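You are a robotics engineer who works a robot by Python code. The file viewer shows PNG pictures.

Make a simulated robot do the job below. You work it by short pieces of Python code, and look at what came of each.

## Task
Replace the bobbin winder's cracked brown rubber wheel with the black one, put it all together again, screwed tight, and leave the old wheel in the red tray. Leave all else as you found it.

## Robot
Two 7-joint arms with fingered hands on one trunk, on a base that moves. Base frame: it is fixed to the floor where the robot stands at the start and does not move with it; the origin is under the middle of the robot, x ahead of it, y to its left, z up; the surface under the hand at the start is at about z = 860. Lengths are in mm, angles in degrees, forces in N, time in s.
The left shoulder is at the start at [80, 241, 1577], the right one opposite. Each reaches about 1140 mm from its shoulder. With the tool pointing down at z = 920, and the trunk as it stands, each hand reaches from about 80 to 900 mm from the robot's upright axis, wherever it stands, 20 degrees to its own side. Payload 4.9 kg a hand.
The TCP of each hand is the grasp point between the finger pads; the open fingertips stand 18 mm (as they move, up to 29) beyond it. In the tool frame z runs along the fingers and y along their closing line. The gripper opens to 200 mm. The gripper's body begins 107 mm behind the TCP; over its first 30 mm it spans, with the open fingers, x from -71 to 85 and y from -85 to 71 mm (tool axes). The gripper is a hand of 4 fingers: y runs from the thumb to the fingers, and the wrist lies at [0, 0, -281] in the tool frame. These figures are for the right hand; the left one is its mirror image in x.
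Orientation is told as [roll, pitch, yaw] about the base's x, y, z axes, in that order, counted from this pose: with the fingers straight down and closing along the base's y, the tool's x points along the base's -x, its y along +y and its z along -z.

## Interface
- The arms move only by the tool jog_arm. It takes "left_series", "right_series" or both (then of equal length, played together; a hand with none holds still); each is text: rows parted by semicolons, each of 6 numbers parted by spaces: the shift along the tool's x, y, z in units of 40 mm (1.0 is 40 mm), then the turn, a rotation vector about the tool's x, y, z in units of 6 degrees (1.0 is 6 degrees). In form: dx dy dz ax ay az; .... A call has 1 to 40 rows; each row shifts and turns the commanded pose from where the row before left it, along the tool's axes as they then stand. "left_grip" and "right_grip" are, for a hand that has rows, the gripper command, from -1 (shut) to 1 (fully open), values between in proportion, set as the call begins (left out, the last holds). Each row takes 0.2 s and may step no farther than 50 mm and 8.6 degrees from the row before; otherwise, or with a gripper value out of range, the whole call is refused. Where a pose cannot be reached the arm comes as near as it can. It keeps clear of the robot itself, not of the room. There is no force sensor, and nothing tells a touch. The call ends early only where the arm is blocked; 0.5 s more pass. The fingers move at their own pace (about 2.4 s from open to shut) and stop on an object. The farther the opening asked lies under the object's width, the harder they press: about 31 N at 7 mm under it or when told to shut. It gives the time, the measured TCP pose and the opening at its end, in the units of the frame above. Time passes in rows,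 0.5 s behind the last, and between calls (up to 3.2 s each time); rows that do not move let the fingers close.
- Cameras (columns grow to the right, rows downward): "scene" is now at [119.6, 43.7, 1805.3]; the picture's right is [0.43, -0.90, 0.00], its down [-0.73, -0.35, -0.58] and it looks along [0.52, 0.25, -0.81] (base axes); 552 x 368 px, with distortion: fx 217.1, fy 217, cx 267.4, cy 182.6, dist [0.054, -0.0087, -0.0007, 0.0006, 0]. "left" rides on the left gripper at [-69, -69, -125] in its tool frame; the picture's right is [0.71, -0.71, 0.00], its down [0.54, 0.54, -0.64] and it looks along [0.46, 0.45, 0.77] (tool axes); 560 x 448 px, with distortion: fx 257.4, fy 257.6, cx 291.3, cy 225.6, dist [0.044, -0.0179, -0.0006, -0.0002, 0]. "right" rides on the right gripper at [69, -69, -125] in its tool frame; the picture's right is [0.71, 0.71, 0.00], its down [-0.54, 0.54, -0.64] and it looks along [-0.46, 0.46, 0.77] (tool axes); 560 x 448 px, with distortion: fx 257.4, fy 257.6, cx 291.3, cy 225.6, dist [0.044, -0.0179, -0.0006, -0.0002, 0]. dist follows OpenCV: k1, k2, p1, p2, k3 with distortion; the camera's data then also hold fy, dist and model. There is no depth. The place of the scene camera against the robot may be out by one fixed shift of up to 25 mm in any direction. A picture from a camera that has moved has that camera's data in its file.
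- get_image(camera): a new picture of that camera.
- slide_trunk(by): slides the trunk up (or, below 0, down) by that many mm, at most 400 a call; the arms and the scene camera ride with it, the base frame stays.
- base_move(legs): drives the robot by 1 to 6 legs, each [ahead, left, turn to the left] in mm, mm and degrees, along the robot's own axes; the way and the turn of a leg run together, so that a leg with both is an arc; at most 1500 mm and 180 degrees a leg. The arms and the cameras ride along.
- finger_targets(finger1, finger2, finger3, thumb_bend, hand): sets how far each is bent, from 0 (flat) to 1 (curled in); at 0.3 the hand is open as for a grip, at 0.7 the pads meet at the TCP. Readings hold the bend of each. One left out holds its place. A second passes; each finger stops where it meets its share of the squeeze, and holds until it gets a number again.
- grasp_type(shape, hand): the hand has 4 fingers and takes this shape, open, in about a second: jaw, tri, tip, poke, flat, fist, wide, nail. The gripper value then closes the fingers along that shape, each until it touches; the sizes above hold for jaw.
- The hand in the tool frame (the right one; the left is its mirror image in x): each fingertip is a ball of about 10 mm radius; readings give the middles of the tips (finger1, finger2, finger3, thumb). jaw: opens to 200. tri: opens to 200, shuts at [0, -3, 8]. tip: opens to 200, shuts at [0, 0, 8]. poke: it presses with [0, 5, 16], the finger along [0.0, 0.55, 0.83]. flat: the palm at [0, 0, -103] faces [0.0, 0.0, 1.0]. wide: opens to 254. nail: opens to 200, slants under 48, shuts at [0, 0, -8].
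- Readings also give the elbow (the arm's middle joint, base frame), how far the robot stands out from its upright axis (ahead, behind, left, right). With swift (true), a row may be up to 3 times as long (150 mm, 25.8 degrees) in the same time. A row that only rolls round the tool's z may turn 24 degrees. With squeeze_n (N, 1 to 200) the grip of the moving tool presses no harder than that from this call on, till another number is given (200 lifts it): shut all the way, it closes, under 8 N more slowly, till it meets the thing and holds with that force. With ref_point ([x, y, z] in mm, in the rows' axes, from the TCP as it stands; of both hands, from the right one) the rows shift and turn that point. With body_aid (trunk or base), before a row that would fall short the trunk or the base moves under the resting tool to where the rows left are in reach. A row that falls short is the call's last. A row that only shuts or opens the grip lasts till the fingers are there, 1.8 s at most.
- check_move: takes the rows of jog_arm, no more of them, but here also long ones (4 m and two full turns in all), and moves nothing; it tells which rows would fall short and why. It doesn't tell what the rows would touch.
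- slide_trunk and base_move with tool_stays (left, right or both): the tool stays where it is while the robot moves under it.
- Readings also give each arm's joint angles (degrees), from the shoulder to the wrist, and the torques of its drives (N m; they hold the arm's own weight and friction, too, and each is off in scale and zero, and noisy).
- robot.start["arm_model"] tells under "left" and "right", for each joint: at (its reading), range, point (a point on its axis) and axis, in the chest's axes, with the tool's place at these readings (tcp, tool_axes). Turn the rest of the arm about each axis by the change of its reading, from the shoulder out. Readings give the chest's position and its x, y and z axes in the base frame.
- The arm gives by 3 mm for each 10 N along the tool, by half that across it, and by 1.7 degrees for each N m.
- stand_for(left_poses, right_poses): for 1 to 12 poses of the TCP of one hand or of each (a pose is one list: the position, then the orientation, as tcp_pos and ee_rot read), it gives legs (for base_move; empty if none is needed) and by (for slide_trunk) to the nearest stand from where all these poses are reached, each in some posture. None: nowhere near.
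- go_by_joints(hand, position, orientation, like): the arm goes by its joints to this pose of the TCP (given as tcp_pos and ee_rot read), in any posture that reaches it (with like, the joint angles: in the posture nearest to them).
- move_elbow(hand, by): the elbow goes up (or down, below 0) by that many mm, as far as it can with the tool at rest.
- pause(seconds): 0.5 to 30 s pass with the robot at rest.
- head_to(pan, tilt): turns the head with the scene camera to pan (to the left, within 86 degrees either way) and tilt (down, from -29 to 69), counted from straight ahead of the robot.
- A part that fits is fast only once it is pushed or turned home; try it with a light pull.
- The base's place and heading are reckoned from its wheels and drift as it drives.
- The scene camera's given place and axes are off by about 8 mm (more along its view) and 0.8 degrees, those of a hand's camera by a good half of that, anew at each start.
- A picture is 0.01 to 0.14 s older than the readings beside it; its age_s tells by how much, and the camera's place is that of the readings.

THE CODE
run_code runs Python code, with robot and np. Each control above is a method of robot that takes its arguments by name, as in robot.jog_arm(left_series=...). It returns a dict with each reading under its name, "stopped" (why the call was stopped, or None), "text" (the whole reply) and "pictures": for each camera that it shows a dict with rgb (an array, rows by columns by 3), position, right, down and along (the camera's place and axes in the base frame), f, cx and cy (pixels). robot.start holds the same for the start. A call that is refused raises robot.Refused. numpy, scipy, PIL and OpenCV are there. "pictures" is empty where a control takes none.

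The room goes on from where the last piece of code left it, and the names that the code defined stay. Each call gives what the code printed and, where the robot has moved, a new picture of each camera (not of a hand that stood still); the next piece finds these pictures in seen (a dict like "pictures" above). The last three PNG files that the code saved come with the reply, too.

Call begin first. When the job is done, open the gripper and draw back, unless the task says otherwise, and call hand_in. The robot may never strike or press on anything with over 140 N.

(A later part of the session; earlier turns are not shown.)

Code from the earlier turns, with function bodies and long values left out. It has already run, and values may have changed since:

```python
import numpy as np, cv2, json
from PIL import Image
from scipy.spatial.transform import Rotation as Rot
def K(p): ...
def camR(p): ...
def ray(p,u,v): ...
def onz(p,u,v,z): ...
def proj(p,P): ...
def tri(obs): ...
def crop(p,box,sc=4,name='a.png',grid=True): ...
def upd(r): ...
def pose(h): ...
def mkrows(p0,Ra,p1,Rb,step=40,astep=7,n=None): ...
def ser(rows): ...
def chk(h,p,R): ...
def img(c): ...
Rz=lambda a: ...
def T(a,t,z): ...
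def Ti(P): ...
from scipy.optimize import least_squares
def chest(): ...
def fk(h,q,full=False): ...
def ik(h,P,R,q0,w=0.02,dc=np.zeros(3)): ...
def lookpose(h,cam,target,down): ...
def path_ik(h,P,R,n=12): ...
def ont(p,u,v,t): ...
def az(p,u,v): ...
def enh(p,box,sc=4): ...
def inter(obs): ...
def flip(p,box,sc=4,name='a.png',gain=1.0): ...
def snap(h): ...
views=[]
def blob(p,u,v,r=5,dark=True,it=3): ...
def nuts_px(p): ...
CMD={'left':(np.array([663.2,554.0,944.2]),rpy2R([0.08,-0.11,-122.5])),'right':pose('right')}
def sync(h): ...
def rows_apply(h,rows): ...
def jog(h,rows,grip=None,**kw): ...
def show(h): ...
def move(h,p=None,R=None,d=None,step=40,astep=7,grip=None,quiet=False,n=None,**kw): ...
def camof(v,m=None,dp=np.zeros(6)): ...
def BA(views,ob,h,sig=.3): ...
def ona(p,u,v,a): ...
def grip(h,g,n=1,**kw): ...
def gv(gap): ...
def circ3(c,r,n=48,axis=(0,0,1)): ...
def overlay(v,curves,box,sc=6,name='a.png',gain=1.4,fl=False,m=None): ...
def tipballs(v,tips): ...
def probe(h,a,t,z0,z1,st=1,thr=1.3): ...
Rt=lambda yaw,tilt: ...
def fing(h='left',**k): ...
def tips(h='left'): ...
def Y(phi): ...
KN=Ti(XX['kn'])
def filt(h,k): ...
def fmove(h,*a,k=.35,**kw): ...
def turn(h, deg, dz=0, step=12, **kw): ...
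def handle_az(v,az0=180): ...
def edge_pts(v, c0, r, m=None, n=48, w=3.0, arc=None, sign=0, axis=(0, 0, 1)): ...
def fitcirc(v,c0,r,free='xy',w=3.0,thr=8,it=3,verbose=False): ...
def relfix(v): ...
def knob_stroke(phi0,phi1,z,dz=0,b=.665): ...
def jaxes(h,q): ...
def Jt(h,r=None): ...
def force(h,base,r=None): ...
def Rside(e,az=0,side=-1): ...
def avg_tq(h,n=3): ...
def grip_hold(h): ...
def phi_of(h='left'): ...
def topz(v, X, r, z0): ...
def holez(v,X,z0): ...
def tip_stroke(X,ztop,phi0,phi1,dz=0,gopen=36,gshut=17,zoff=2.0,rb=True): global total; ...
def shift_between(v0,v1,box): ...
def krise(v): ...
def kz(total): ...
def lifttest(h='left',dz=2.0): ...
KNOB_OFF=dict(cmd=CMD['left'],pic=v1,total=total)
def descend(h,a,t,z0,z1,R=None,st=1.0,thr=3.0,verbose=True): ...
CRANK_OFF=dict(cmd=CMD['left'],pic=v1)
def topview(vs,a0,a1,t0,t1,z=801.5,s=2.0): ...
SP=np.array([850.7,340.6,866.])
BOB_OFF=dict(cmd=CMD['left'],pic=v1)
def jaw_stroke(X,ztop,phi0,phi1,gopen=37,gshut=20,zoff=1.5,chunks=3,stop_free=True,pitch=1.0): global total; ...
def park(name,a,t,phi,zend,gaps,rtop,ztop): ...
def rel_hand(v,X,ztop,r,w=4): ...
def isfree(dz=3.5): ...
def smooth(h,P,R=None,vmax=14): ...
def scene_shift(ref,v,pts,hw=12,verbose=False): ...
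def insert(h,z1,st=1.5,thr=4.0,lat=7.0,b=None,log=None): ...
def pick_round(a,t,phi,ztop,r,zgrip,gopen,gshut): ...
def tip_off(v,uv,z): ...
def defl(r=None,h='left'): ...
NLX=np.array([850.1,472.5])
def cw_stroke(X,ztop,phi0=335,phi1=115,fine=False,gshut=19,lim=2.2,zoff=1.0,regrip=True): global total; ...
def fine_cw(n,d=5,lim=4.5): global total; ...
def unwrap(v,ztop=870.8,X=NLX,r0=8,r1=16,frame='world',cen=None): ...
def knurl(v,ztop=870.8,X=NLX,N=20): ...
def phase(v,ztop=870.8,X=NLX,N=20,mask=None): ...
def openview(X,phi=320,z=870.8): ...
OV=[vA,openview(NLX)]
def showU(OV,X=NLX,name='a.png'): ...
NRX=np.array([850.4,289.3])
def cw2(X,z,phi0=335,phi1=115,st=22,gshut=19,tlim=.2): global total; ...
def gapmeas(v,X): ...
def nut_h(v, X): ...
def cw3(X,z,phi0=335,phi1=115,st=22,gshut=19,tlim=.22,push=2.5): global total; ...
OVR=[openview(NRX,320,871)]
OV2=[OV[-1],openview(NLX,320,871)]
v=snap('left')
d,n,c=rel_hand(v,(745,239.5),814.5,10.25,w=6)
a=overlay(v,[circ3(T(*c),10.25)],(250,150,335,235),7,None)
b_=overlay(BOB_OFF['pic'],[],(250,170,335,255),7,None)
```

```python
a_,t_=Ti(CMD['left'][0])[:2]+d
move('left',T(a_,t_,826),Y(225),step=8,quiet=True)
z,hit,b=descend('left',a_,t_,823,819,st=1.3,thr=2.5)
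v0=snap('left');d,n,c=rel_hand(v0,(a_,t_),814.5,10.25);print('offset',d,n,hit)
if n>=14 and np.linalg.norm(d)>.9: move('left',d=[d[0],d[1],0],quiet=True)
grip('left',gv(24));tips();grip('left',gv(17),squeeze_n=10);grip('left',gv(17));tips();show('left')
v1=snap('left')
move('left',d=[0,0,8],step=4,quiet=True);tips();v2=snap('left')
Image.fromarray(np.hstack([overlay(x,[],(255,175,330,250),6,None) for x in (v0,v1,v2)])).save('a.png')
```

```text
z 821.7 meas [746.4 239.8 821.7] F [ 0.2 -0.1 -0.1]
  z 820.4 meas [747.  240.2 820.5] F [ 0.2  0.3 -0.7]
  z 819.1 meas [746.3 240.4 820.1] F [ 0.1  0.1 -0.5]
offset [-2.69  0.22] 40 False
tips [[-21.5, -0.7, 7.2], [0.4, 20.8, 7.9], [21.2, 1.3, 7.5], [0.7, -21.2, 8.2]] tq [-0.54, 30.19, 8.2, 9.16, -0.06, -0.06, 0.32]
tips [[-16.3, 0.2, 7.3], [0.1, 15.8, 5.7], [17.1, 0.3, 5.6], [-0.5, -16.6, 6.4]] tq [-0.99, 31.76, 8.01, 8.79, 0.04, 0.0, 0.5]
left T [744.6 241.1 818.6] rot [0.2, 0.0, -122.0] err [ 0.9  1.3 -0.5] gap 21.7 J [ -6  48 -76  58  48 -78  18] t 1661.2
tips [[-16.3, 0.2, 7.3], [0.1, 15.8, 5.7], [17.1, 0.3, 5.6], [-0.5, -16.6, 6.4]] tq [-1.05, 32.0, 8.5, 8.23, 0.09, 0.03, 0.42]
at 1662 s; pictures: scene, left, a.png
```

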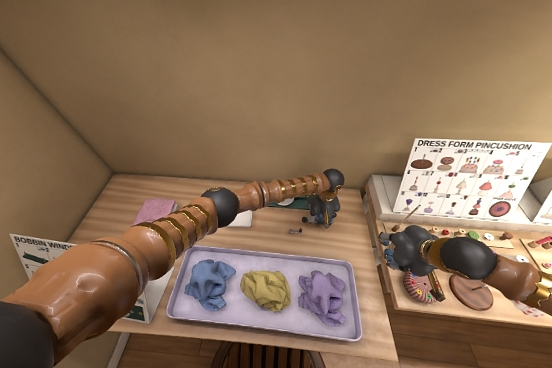

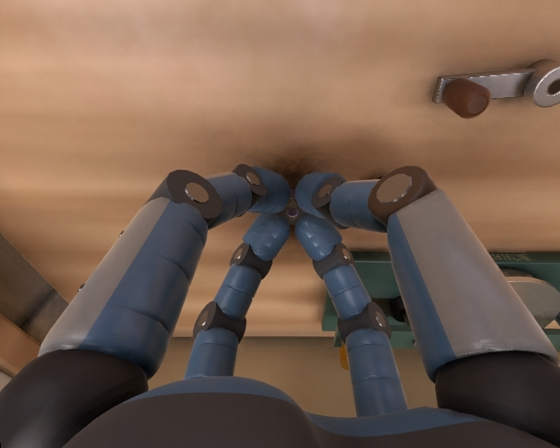

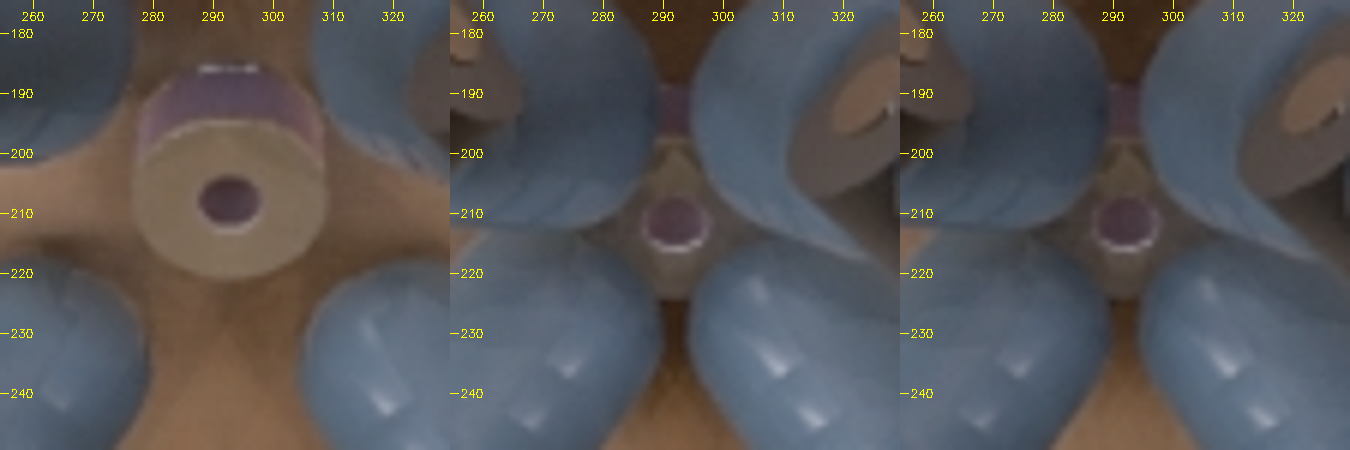

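```python
move('left',d=[0,0,85],step=20,quiet=True)
fmove('left',T(SP[0],SP[1],912),Y(225),step=20,quiet=True)
fmove('left',T(SP[0],SP[1],910),Y(225))
v=snap('left');hb=blob(v,292,211.5,r=6,it=6);print(hb);tips()
for dz in (4,5,6): print(dz,tip_off(v,hb,v['P'][2]-dz))
overlay(v,[[T(SP[0],SP[1],z) for z in np.arange(851,872,2)]],(250,145,335,235),8)
```

```text
left T [851.4 341.1 910.4] rot [0.0, -0.2, -121.9] err [0.7 0.5 0.4] gap 22.4 J [  4  55 -75  60  53 -84   8] t 1665.8
(np.float64(290.3152315015145), np.float64(210.51903937689312))
tips [[-16.6, -0.5, 6.2], [0.1, 15.8, 5.7], [16.8, -0.7, 5.8], [-0.3, -18.9, 6.3]] tq [-0.83, 34.33, 9.35, 8.27, -0.23, -0.03, 0.47]
4 [-1.87 -1.33]
5 [-1.12 -1.34]
6 [-0.37 -1.34]
at 1666 s; pictures: scene, left, a.png
```

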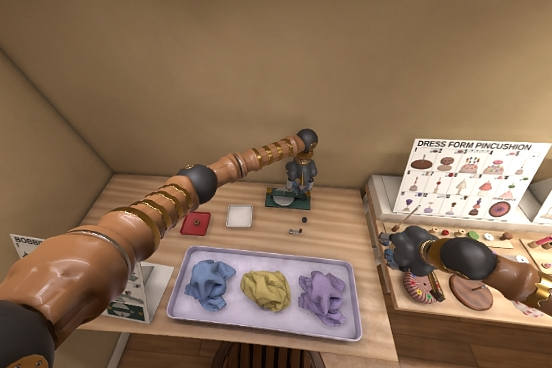

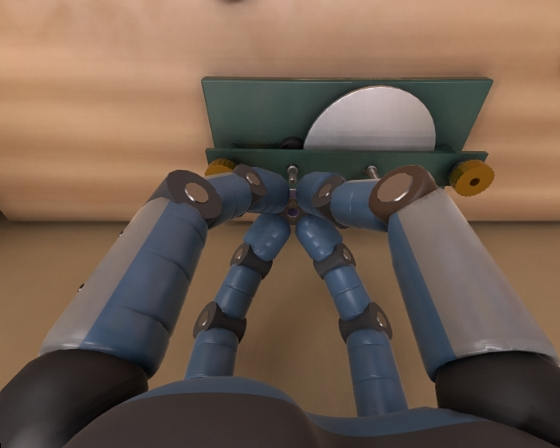

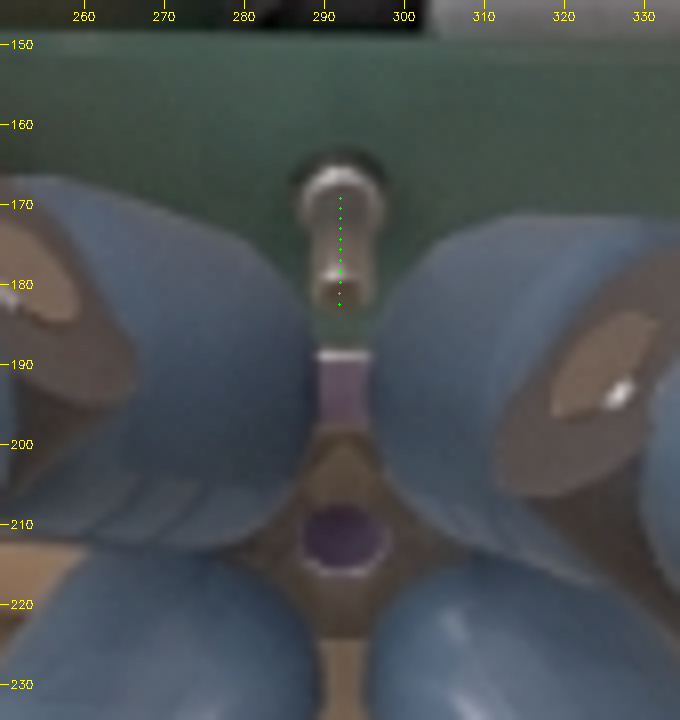

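```python
turn('left',90,step=12);filt('left',.3)
fmove('left',T(SP[0],SP[1],909),Y(315))
v=snap('left');tips()
overlay(v,[[T(SP[0],SP[1],z) for z in np.arange(851,872,2)]],(250,145,335,235),8)
```

```text
left T [850.9 340.8 908.8] rot [0.2, 0.0, -32.1] err [ 0.2  0.2 -0.2] gap 22.0 J [  1  49 -61  60  42 -89  93] t 1668.1
tips [[-16.6, -0.5, 6.2], [0.8, 15.6, 5.5], [17.4, 0.4, 6.3], [-0.3, -18.9, 6.3]] tq [-0.11, 33.48, 7.91, 10.68, 0.07, 0.02, 0.39]
at 1668 s; pictures: scene, left, a.png
```

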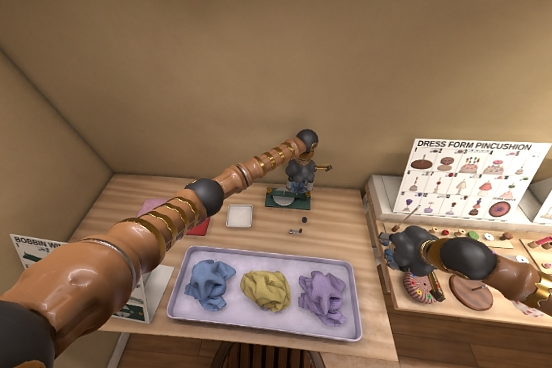

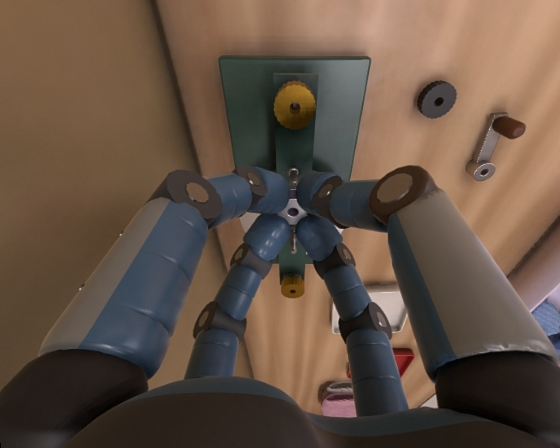

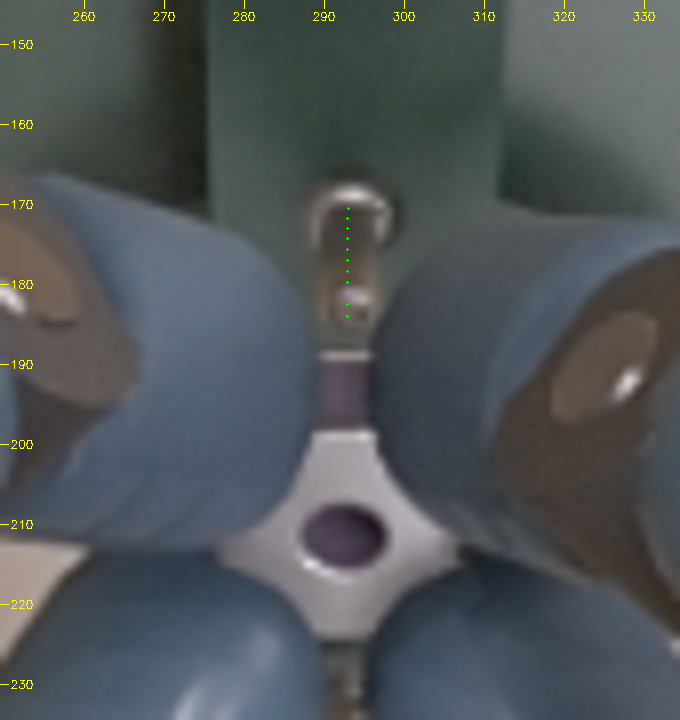

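```python
move('left',d=[-.4,0,-17],step=5)
log=[];hit,b=insert('left',870,st=1.5,thr=3.0,lat=6,log=log);print(hit);tips()
Image.fromarray(np.hstack([overlay(x,[],(262,170,322,240),6,None) for x in (log[0],log[len(log)//2],log[-1])])).save('a.png')
```

```text
left T [852.  342.4 892.5] rot [0.0, 0.1, -32.3] err [1.6 1.7 0.6] gap 22.0 J [  0  49 -61  58  41 -87  92] t 1669.4
  cmd z 890.4 [851.4 340.4 891. ] F [0.1 0.3 0.8]
  cmd z 888.9 [851.8 341.6 889.5] F [0.1 0.1 0.1]
  cmd z 887.4 [851.1 341.5 886.7] F [ 0.5  0.2 -0.3]
  cmd z 885.9 [850.9 340.3 885.5] F [ 0.4  0.9 -0.3]
  cmd z 884.4 [850.8 340.8 884.1] F [-0.   0.2 -0.1]
  cmd z 882.9 [850.8 340.9 883.4] F [0.3 0.7 0.7]
  cmd z 881.4 [849.3 341.3 881.6] F [ 0.5  0.8 -1.3]
  cmd z 879.9 [851.5 339.5 880.6] F [-0.   0.7  0.5]
  cmd z 878.4 [850.8 340.  879.5] F [0.1 0.1 1.5]
  cmd z 876.9 [852.  340.9 877.1] F [0.3 0.5 0.2]
  cmd z 875.4 [850.1 340.5 875. ] F [0.2 0.4 1. ]
  cmd z 873.9 [850.5 341.1 873.8] F [0.4 0.3 1. ]
  cmd z 872.4 [850.3 340.5 872.3] F [0.6 0.4 0.3]
  cmd z 870.9 [852.3 340.8 871.8] F [ 0.1  0.3 -0.3]
  cmd z 870.0 [850.2 340.7 870.5] F [0.2 0.2 1. ]
False
tips [[-15.6, -1.1, 5.6], [0.2, 16.3, 6.0], [16.6, -1.3, 5.6], [-0.3, -18.9, 6.3]] tq [-0.25, 33.95, 6.35, 9.94, -0.03, 0.04, 0.46]
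at 1678 s; pictures: scene, left, a.png
```

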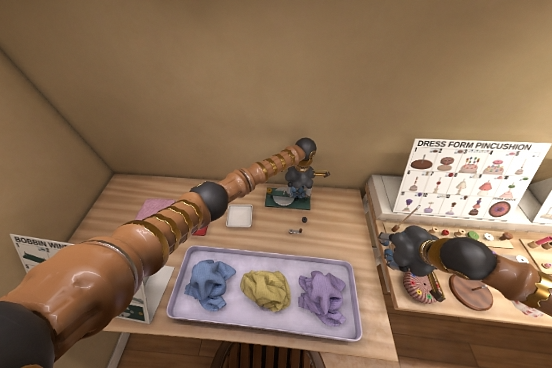

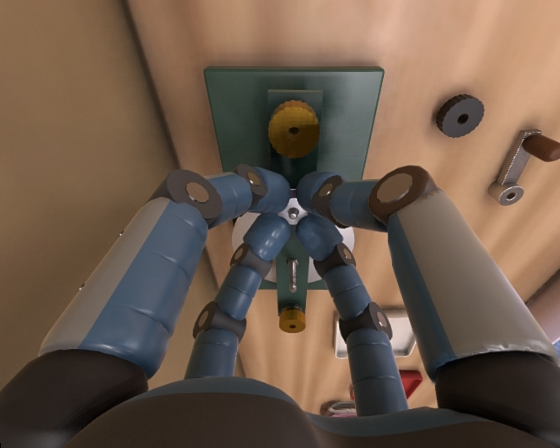

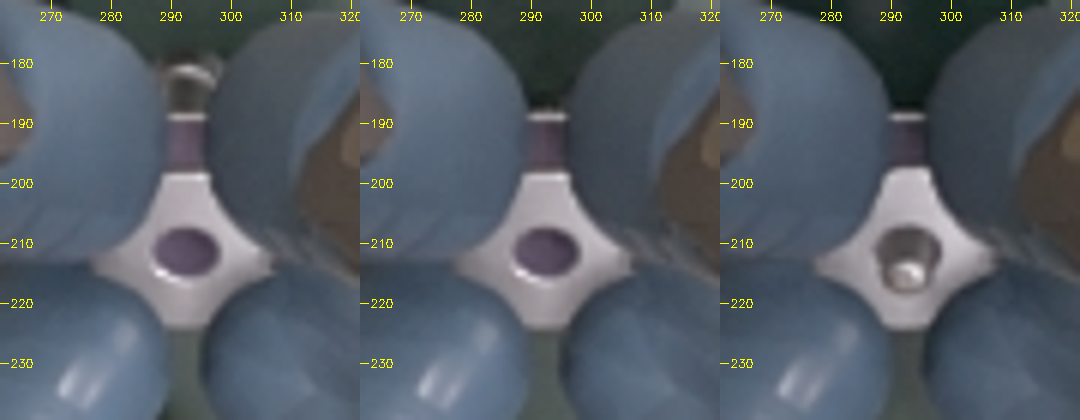

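```python
hit,b=insert('left',867,st=1.0,thr=4.0,lat=6,b=b);print(hit);tips()
move('left',d=[0,0,1],quiet=True)
grip('left',gv(26),squeeze_n=200);grip('left',gv(36))
v=snap('left');vb1=v
move('left',d=[0,0,45],step=12)
turn('left',225-phi_of(),step=15);filt('left',.3)
fmove('left',T(SP[0],SP[1],905),Y(225))
v2=snap('left')
print(Ti(fitcirc(v,T(SP[0],SP[1],865),10.25,free='z')[0]),Ti(fitcirc(v2,T(SP[0],SP[1],865),10.25,free='z')[0]))
for i,x in enumerate(views):
    try: print(i,x['h'],np.round(Ti(x['P'])),np.round(proj(camof(x),T(SP[0],SP[1],865))),Ti(fitcirc(x,T(SP[0],SP[1],865),10.25,free='z')[0]),fitcirc(x,T(SP[0],SP[1],865),10.25,free='z')[2])
    except Exception as e: print(i,e)
Image.fromarray(np.hstack([overlay(v,[],(262,170,322,240),7,None),overlay(v2,[],(262,145,322,215),7,None)])).save('a.png')
```

```text
cmd z 869.0 [850.2 340.7 870.5] F [0.1 0.6 1.2]
  cmd z 868.0 [850.5 340.3 868.6] F [1.  0.8 2.7]
  cmd z 867.0 [851.5 340.1 870. ] F [0.  0.9 4.4]
True
tips [[-15.6, -1.1, 5.6], [0.7, 16.4, 6.1], [16.9, -0.7, 6.1], [0.5, -17.7, 6.2]] tq [-1.4, 31.09, 6.53, 9.49, 0.01, 0.22, 0.36]
left T [850.7 341.9 913.4] rot [0.1, 0.0, -32.4] err [0.4 1.2 0.4] gap 36.0 J [  1  50 -61  61  42 -90  93] t 1682.5
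left T [850.1 340.9 905.5] rot [0.1, 0.1, -122.1] err [-0.6  0.3  0.5] gap 36.0 J [  4  55 -74  59  52 -84   7] t 1684.8
[850.7  340.6  862.29] [850.7  340.6  863.24]
0 left [790. 390. 937.] [[242. 220.]] [850.7  340.6  865.63] 41
1 left [795. 351. 934.] [[243. 199.]] [850.7 340.6 866.3] 27
2 left [799. 329. 935.] [[233. 178.]] [850.7  340.6  864.68] 36
3 left [795. 432. 936.] [[265. 251.]] [850.7 340.6 865. ] 38
4 left [801. 449. 934.] [[334. 257.]] [850.7  340.6  864.98] 34
5 left [741. 374. 888.] [[259. 244.]] [850.7  340.6  867.09] 15
6 left [771. 391. 945.] [[245. 229.]] [850.7  340.6  866.06] 18
at 1685 s; pictures: scene, left, a.png
```

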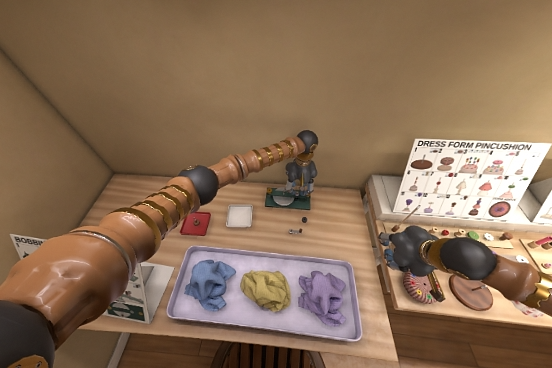

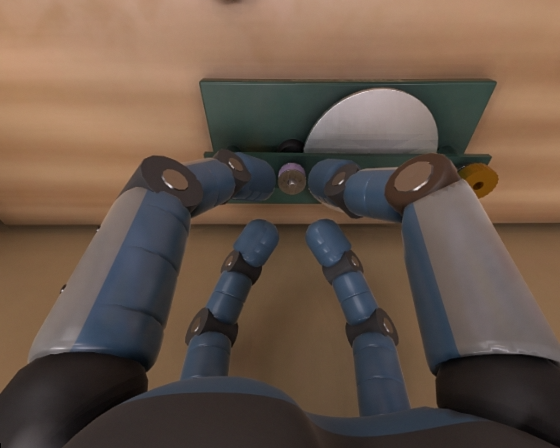

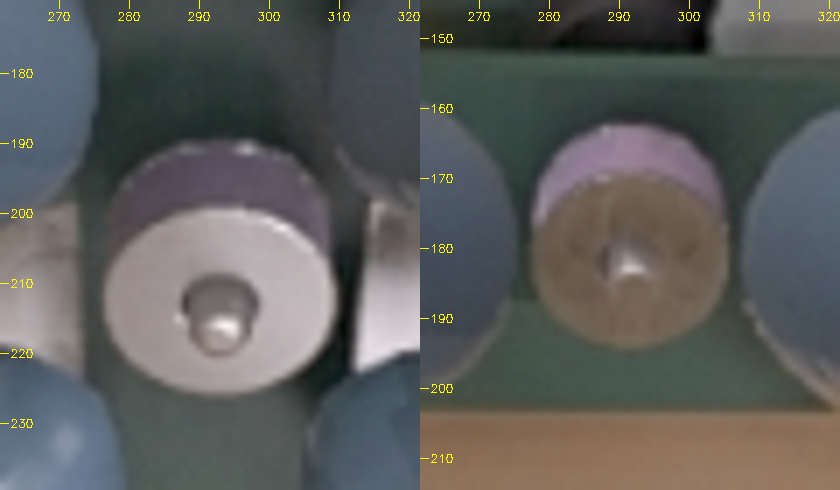

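```python
fmove('left',T(720,360,935),Y(250),quiet=True)
upd(robot.grasp_type(shape='tip',hand='left'));grip('left',gv(32));grip('left',gv(32))
fmove('left',T(675.4,360,880),Y(250),quiet=True)
fmove('left',T(675.4,360,848),Y(250),step=15);tips()
v=snap('left');d,n,c=rel_hand(v,(675.4,360),817,8.5,w=6);print(d,n,c)
a=overlay(v,[circ3(T(*c),8.5)],(180,120,340,250),5,None)
b_=overlay(CRANK_OFF['pic'],[],(180,120,340,250),5,None)
Image.fromarray(np.hstack([a,b_])).save('a.png')
```

```text
left T [675.6 359.2 847.5] rot [-0.3, 0.0, -96.7] err [ 0.2 -0.8 -0.5] gap 30.9 J [ 21  37 -85  89  37 -92  44] t 1692.7
tips [[-146.4, 0.6, -13.1], [0.9, 26.0, 8.4], [146.4, 0.0, -12.8], [0.3, -25.9, 8.7]] tq [-0.33, 20.92, 8.38, 10.93, -0.12, 0.12, 0.31]
[0.2  0.19] 18 [675.67 359.47 817.  ]
at 1693 s; pictures: scene, left, a.png
```

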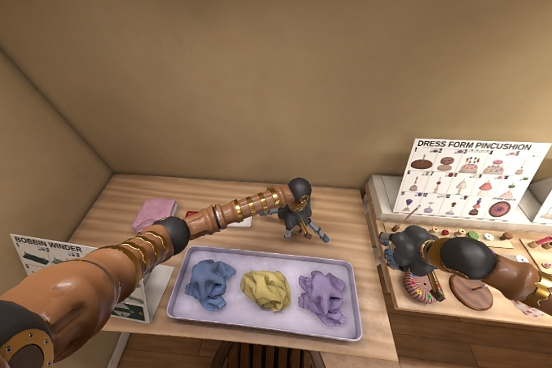

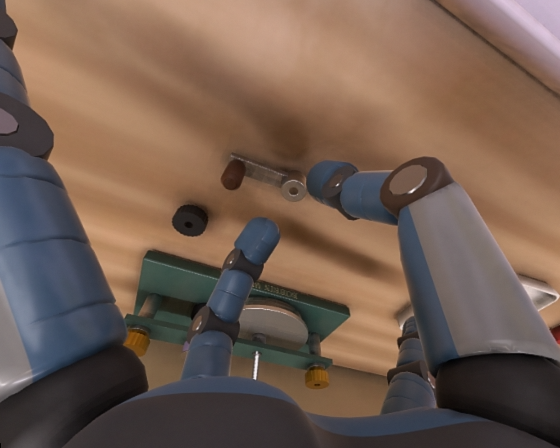

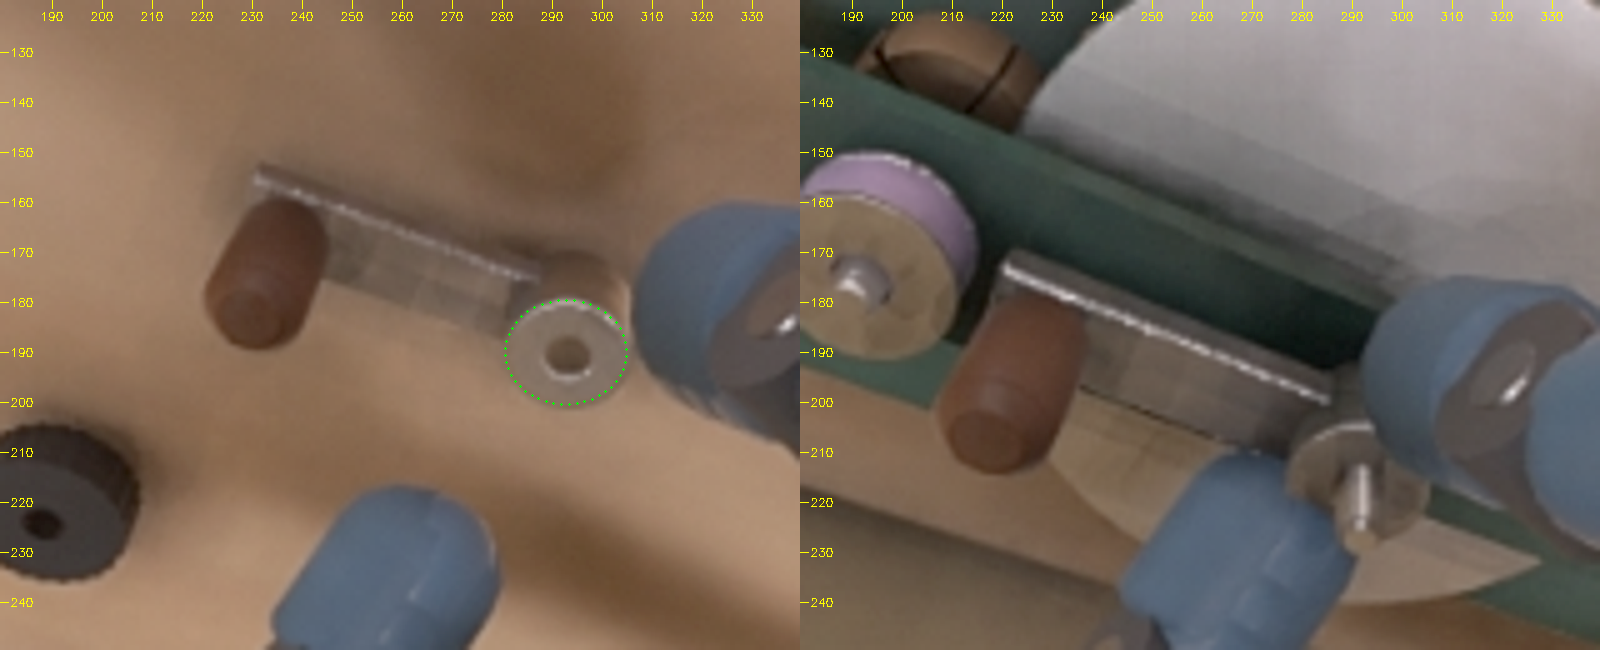

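```python
a_,t_=Ti(CMD['left'][0])[:2]+d
move('left',T(a_,t_,826),Y(250),step=8,quiet=True)
z,hit,b=descend('left',a_,t_,823.5,820.4,st=1.5,thr=2.5)
v0=snap('left');d,n,c=rel_hand(v0,(a_,t_),817,8.5);print('offset',d,n,hit)
hb=blob(v0,*proj(camof(v0),T(*c))[0],r=6,it=6);print(hb,tip_off(v0,hb,817))
if n>=14 and np.linalg.norm(d)>.7: move('left',d=[d[0],d[1],0],quiet=True)
grip('left',gv(21));tips();v1=snap('left')
Image.fromarray(np.hstack([overlay(x,[circ3(T(*c),8.5)],(255,175,330,250),7,None) for x in (v0,v1)])).save('a.png')
```

```text
z 822.0 meas [675.2 361.5 821. ] F [-0.4 -0.6 -0.1]
  z 820.5 meas [674.7 359.1 820.3] F [-0.4  0.   1. ]
offset [-0.57 -0.8 ] 26 False
(np.float64(292.24778761061947), np.float64(212.98893805309737)) [-0.41 -0.33]
tips [[-128.7, 1.0, -1.7], [0.3, 14.0, 2.5], [128.0, -0.7, -0.2], [-0.4, -16.5, 4.7]] tq [-0.71, 21.48, 8.25, 11.0, -0.01, 0.01, 0.48]
at 1698 s; pictures: scene, left, a.png
```

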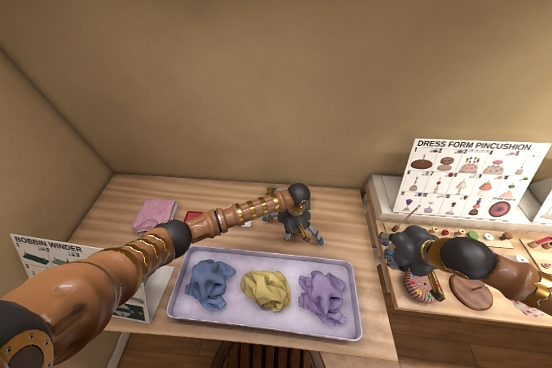

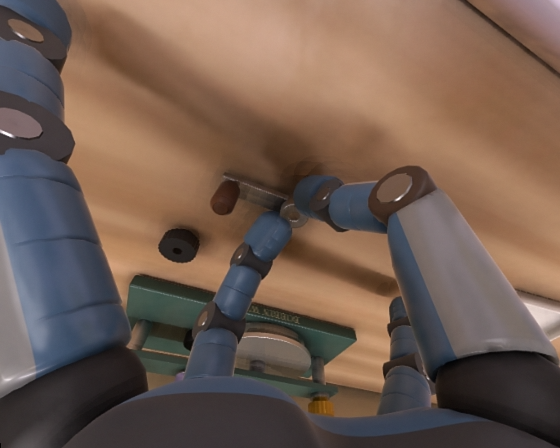

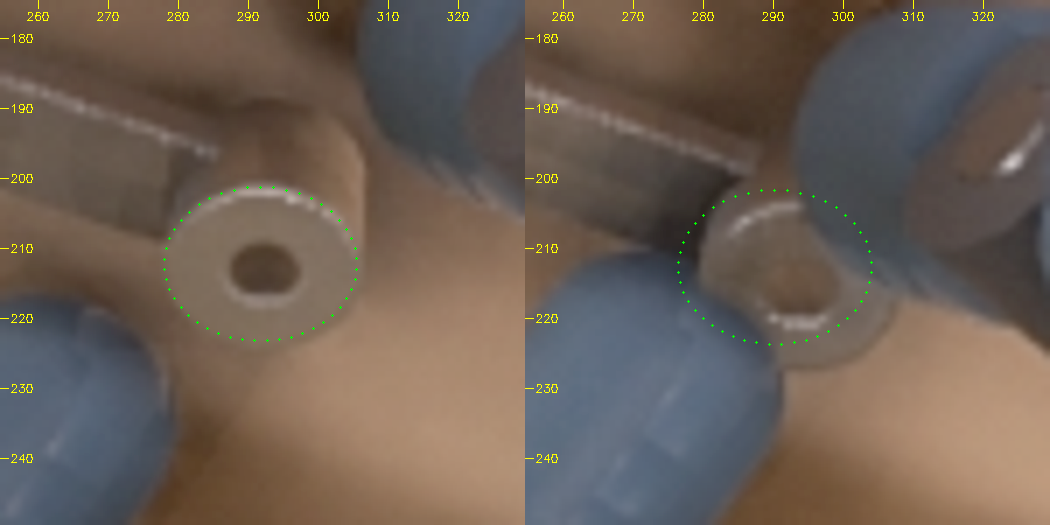

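```python
grip('left',gv(11));grip('left',gv(11));tips();v1=snap('left')
move('left',d=[0,0,10],step=4,quiet=True);move('left',d=[0,0,40],step=15,quiet=True);tips();v2=snap('left')
Image.fromarray(np.vstack([np.hstack([overlay(x,[],(200,165,320,245),7,None) for x in (v0,v1)]),np.hstack([overlay(x,[],(200,165,320,245),7,None) for x in (v2,CRANK_OFF['pic'])])])).save('a.png')
```

```text
tips [[-116.3, -0.1, 6.0], [0.1, 14.0, 4.2], [115.7, 0.1, 5.7], [-0.4, -16.5, 4.7]] tq [-0.71, 21.77, 8.06, 11.46, -0.16, 0.02, 0.48]
tips [[-114.4, 0.2, 6.0], [0.1, 14.0, 4.2], [115.7, 0.1, 5.7], [-0.4, -16.5, 4.7]] tq [-1.95, 21.48, 8.88, 11.15, -0.01, 0.0, 0.43]
at 1701 s; pictures: scene, left, a.png
```

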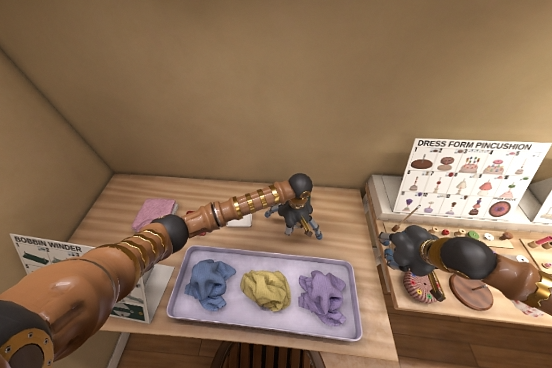

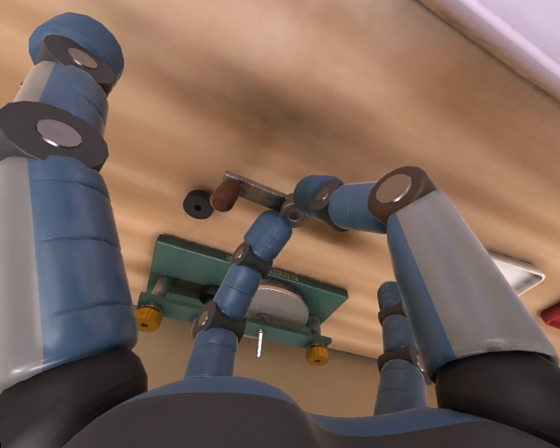

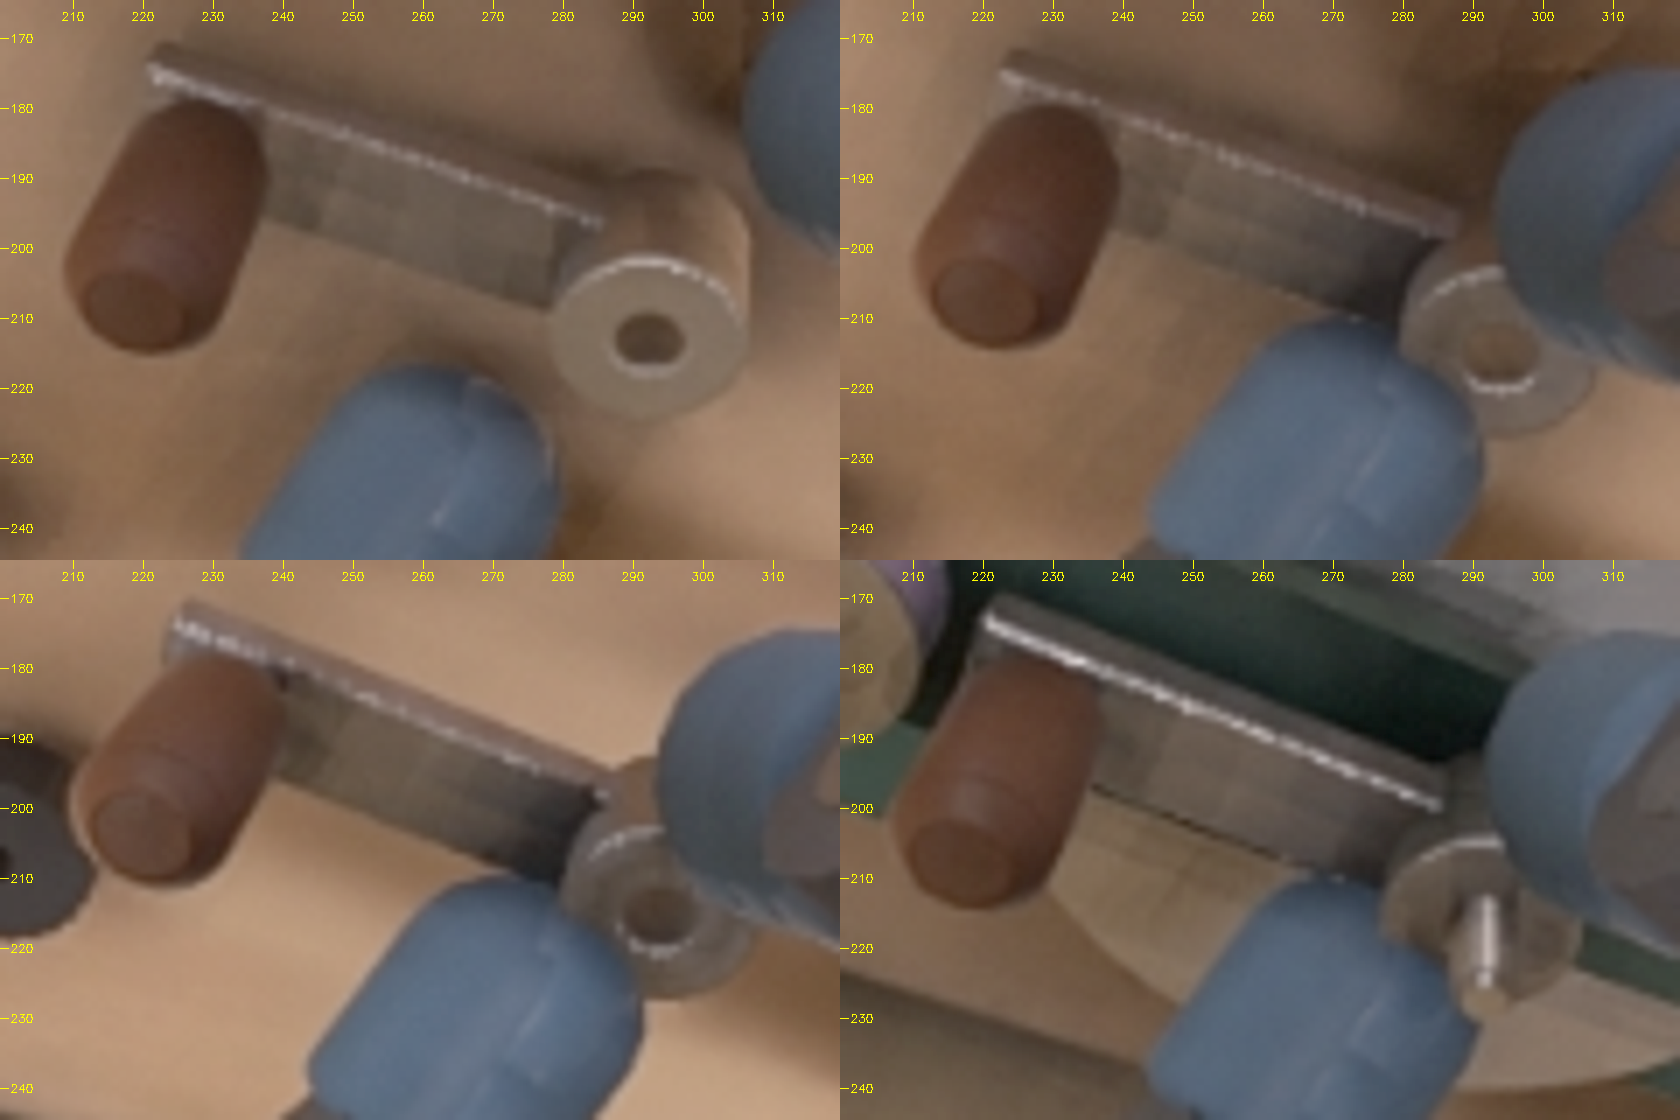

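```python
def tri(views_,uvs):
    A=np.zeros((3,3));bb=np.zeros(3)
    for x,uv in zip(views_,uvs):
        c=camof(x);p=np.array(c['position']);dd=onz(c,*uv,700)-p;dd/=np.linalg.norm(dd);M=np.eye(3)-np.outer(dd,dd);A+=M;bb+=M@p
    return np.linalg.solve(A,bb)
F0=[(292.3,213.0),(219.2,208.2),(221.3,174.3)];Fh=[(293,190.7),(229.5,182.3),(230.7,155.3)]
print([np.round(Ti(tri([v0,v],[p,q])),1) for p,q in zip(F0,Fh)])
Xs=np.array([onz(camof(v0),*p,z) for p,z in zip(F0,(817,833,807.5))]);print(np.round([Ti(x) for x in Xs],1))
Xl=(Xs-v0['P'])@v0['R']
def crankfit(vv,F):
    def f(x):
        Rr=Rot.from_rotvec([x[5],x[0],x[1]],degrees=True).as_matrix();Xn=(Xl-Xl[0])@Rr.T+Xl[0]+x[2:5]
        return np.r_[(proj(camof(vv),vv['P']+Xn@vv['R'].T)-np.array(F)).ravel(),x[5]/4,x[2]/3,x[3]/3,(x[4]+2)/3]
    s=least_squares(f,np.zeros(6));return np.round(s.x,1),np.round(s.fun,1)
print(crankfit(v2,[(293.5,215.3),(220.5,203.5),(224.5,173.5)]))
print(crankfit(CRANK_OFF['pic'],[(291,216.5),(217,207.5),(220.3,173)]))
fmove('left',T(720,380,925),Y(250),step=20,quiet=True)
fmove('left',T(KN[0],KN[1],922),Y(250),step=20)
v3=snap('left');tips()
overlay(v3,[[T(KN[0],KN[1],z) for z in np.arange(851,882,2)]],(200,145,330,245),8)
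```

```text
[array([684.4, 363.9, 802.2]), array([683.7, 317.5, 824.7]), array([681.9, 311.7, 793.2])]
[[674.3 358.8 817. ]
 [676.9 317.1 833. ]
 [672.8 311.8 807.5]]
(array([ 5.1,  1.7,  0.7, -0.3, -1.8, -2.7]), array([-0. , -0.1, -0.2,  0.2,  0.2, -0.2, -0.7,  0.2, -0.1,  0.1]))
(array([ 0.8,  3.4, -0.6,  0.6, -3.4, -0.3]), array([-0.2, -0.2,  0.1,  0.1,  0.2,  0. , -0.1, -0.2,  0.2, -0.5]))
left T [849.7 402.1 920.6] rot [0.0, -0.1, -97.1] err [-0.3 -0.3 -1.4] gap 24.3 J [ 12  52 -73  68  49 -89  30] t 1703.5
tips [[-114.4, 0.2, 6.0], [-0.8, 14.3, 3.9], [115.7, 0.1, 5.7], [0.4, -15.2, 5.3]] tq [-0.32, 31.87, 8.62, 9.85, -0.09, 0.03, 0.56]
at 1704 s; pictures: scene, left, a.png
```

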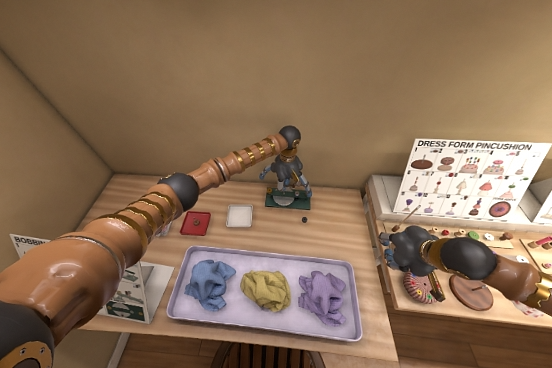

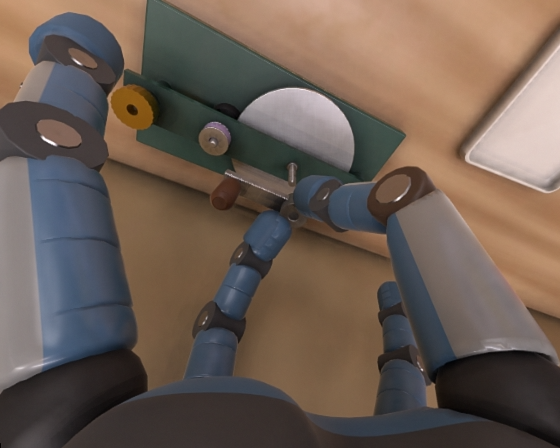

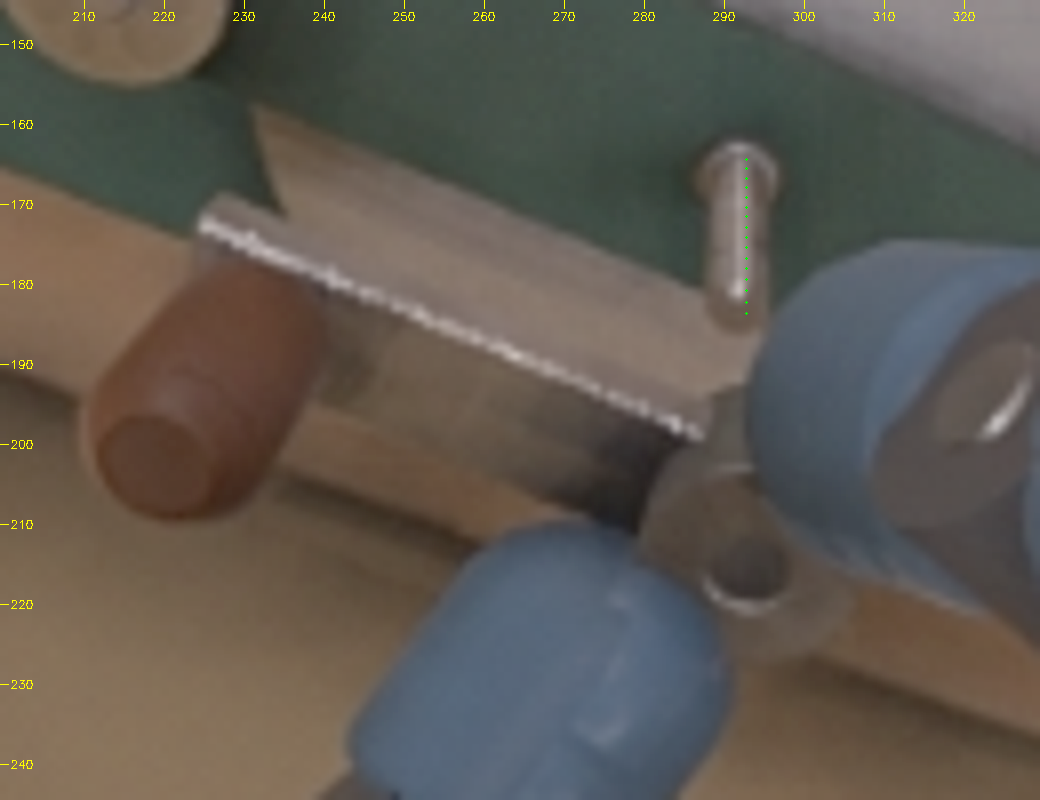

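```python
x,res=crankfit(v3,[(292.8,215.3),(219,202.3),(224.5,172.5)]);print(x,res)
RC=Y(250)@Rot.from_rotvec([1.5,-5,0],degrees=True).as_matrix()
print('body shift',Ti(RC@np.array([0,0,-120])),'f3',Ti(RC@np.array([116,0,6])))
fmove('left',T(KN[0],KN[1],915),RC,step=10)
fmove('left',T(KN[0],KN[1],910),RC,step=10)
v4=snap('left');tips()
overlay(v4,[[T(KN[0],KN[1],z) for z in np.arange(851,882,2)]],(200,145,330,245),8)
```

```text
[ 6.4  1.7  0.2 -0.2 -2.2 -1.7] [-0.1 -0.1 -0.1  0.1  0.2 -0.1 -0.4  0.1 -0.1 -0.1]
body shift [  6.52   8.75 119.5 ] f3 [ 39.07 108.2  -16.08]
left T [850.9 403.2 915.9] rot [-1.3, -5.1, -96.7] err [0.9 0.9 0.9] gap 24.3 J [ 13  51 -70  66  52 -88  26] t 1704.1
left T [849.6 401.8 909.3] rot [-1.3, -5.0, -96.7] err [-0.5 -0.5 -0.7] gap 24.6 J [ 12  51 -70  65  52 -87  26] t 1704.7
tips [[-114.4, 0.2, 6.0], [-0.4, 13.7, 4.3], [115.7, 0.1, 5.7], [0.4, -15.2, 5.3]] tq [-0.62, 33.58, 9.38, 10.07, 0.09, 0.09, 0.4]
at 1705 s; pictures: scene, left, a.png
```

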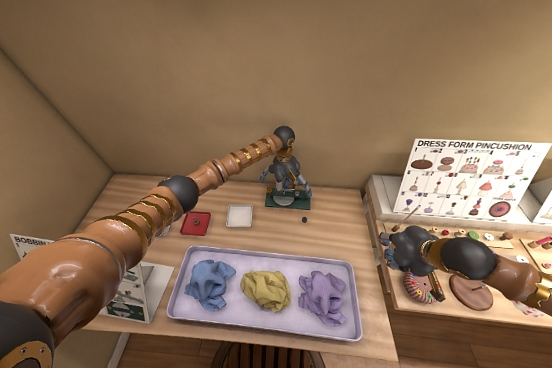

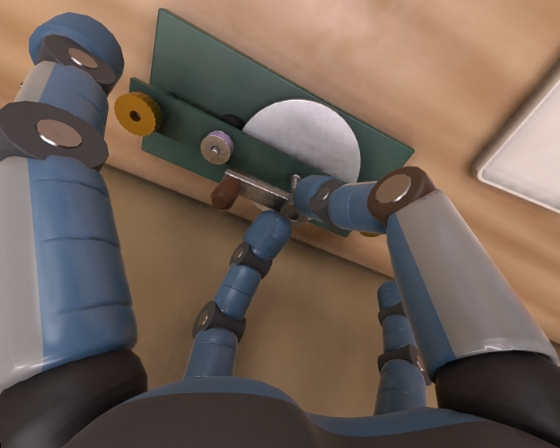

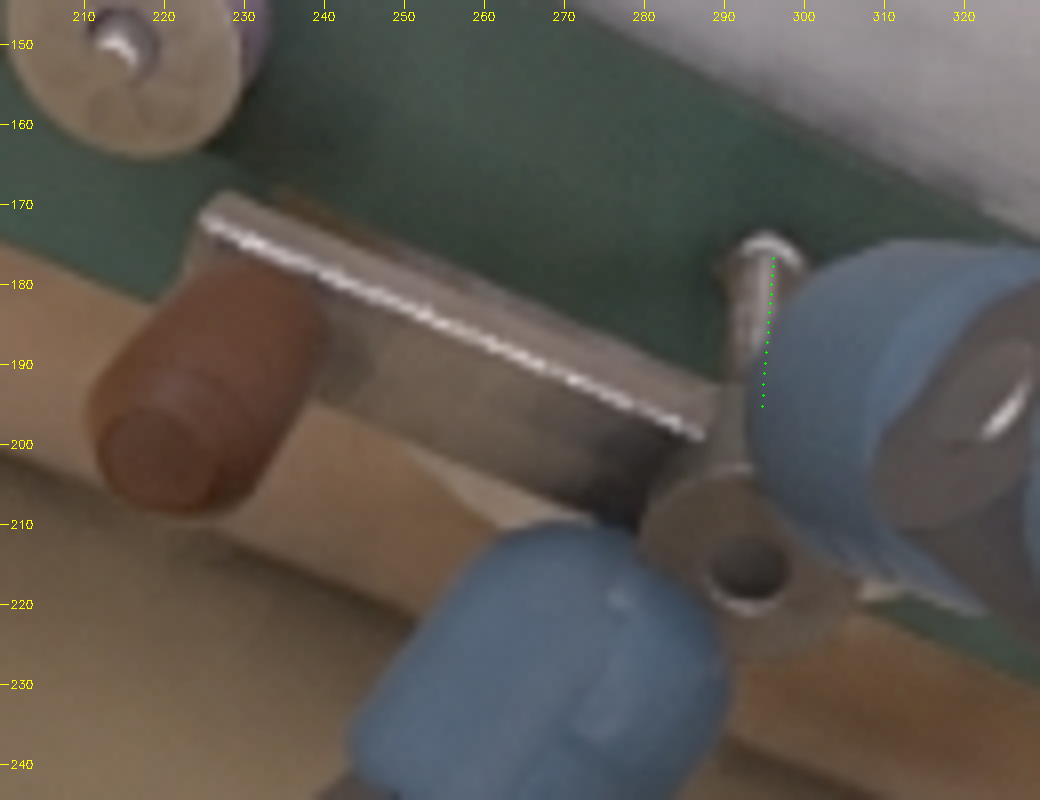

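```python
for vv,pts,hub in ((v3,[((291.7,166.5),852.5),((291.6,183.0),880.5)],(292.8,215.3)),(v4,[((295.3,178.3),852.5)],(293.2,215.3))):
    c=camof(vv);H=Ti(onz(c,*hub,vv['P'][2]-1.5))
    print('TCP',np.round(Ti(vv['P']),1),'hub',np.round(H,1),[np.round(Ti(onz(c,*uv,z)),1) for uv,z in pts])
vv=CRANK_OFF['pic'];c=camof(vv);print(np.round(Ti(vv['P']),1),[np.round(Ti(onz(c,291,216.5,vv['P'][2]-dz)),1) for dz in (0,1,2)],[np.round(Ti(onz(c,291.7,227,z)),1) for z in (879,880.5,882)])
```

```text
TCP [849.7 402.1 920.6] hub [849.5 402.2 919.1] [array([851.4, 402. , 852.5]), array([850.2, 401.5, 880.5])]
TCP [849.6 401.8 909.3] hub [849.2 402.1 907.8] [array([850.9, 402.1, 852.5])]
[850.2 403.1 868.3] [array([850.2, 402.1, 868.3]), array([850.9, 402.5, 867.3]), array([851.6, 402.8, 866.3])] [array([849.4, 402.3, 879. ]), array([848.2, 401.7, 880.5]), array([847.1, 401.2, 882. ])]
at 1705 s; pictures: none, as the robot has not moved
```

```python
move('left',d=[1.2,0,-11],step=5)
log=[];hit,b=insert('left',884,st=1.5,thr=3.0,lat=6,log=log);print(hit);tips()
Image.fromarray(np.hstack([overlay(x,[],(205,165,320,240),5,None) for x in (log[0],log[len(log)//2],log[-1])])).save('a.png')
```

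```text
left T [850.2 402.5 899.3] rot [-1.2, -5.0, -96.7] err [-0.8  0.3  0.5] gap 24.6 J [ 12  50 -70  64  52 -86  25] t 1705.8
  cmd z 897.3 [851.3 400.4 896.6] F [0.1 0.2 1.2]
  cmd z 895.8 [850.3 402.4 895.5] F [-0.2  0.4 -0. ]
  cmd z 894.3 [850.7 402.  894.1] F [-1.2 -0.   1. ]
  cmd z 892.8 [852.2 401.2 893.2] F [-1.2 -0.3  1.6]
  cmd z 891.3 [850.6 402.2 891.7] F [-0.8 -0.1  1.6]
  cmd z 889.8 [851.5 401.3 890.2] F [-0.7  0.2  1.6]
  cmd z 888.3 [852.1 400.7 888.2] F [-1.  -0.2  0.3]
  cmd z 886.8 [851.2 402.  886.4] F [-0.6  0.2  1.6]
  cmd z 885.3 [851.1 402.4 884.8] F [-0.4  0.2  1.9]
  cmd z 884.0 [849.6 401.9 883.8] F [-0.8 -0.   1. ]
False
tips [[-114.4, 0.2, 6.0], [-0.4, 13.7, 4.3], [115.7, 0.1, 5.7], [0.4, -15.2, 5.3]] tq [-0.43, 33.37, 7.95, 9.64, -0.04, 0.16, 0.41]
at 1712 s; pictures: scene, left, a.png
```

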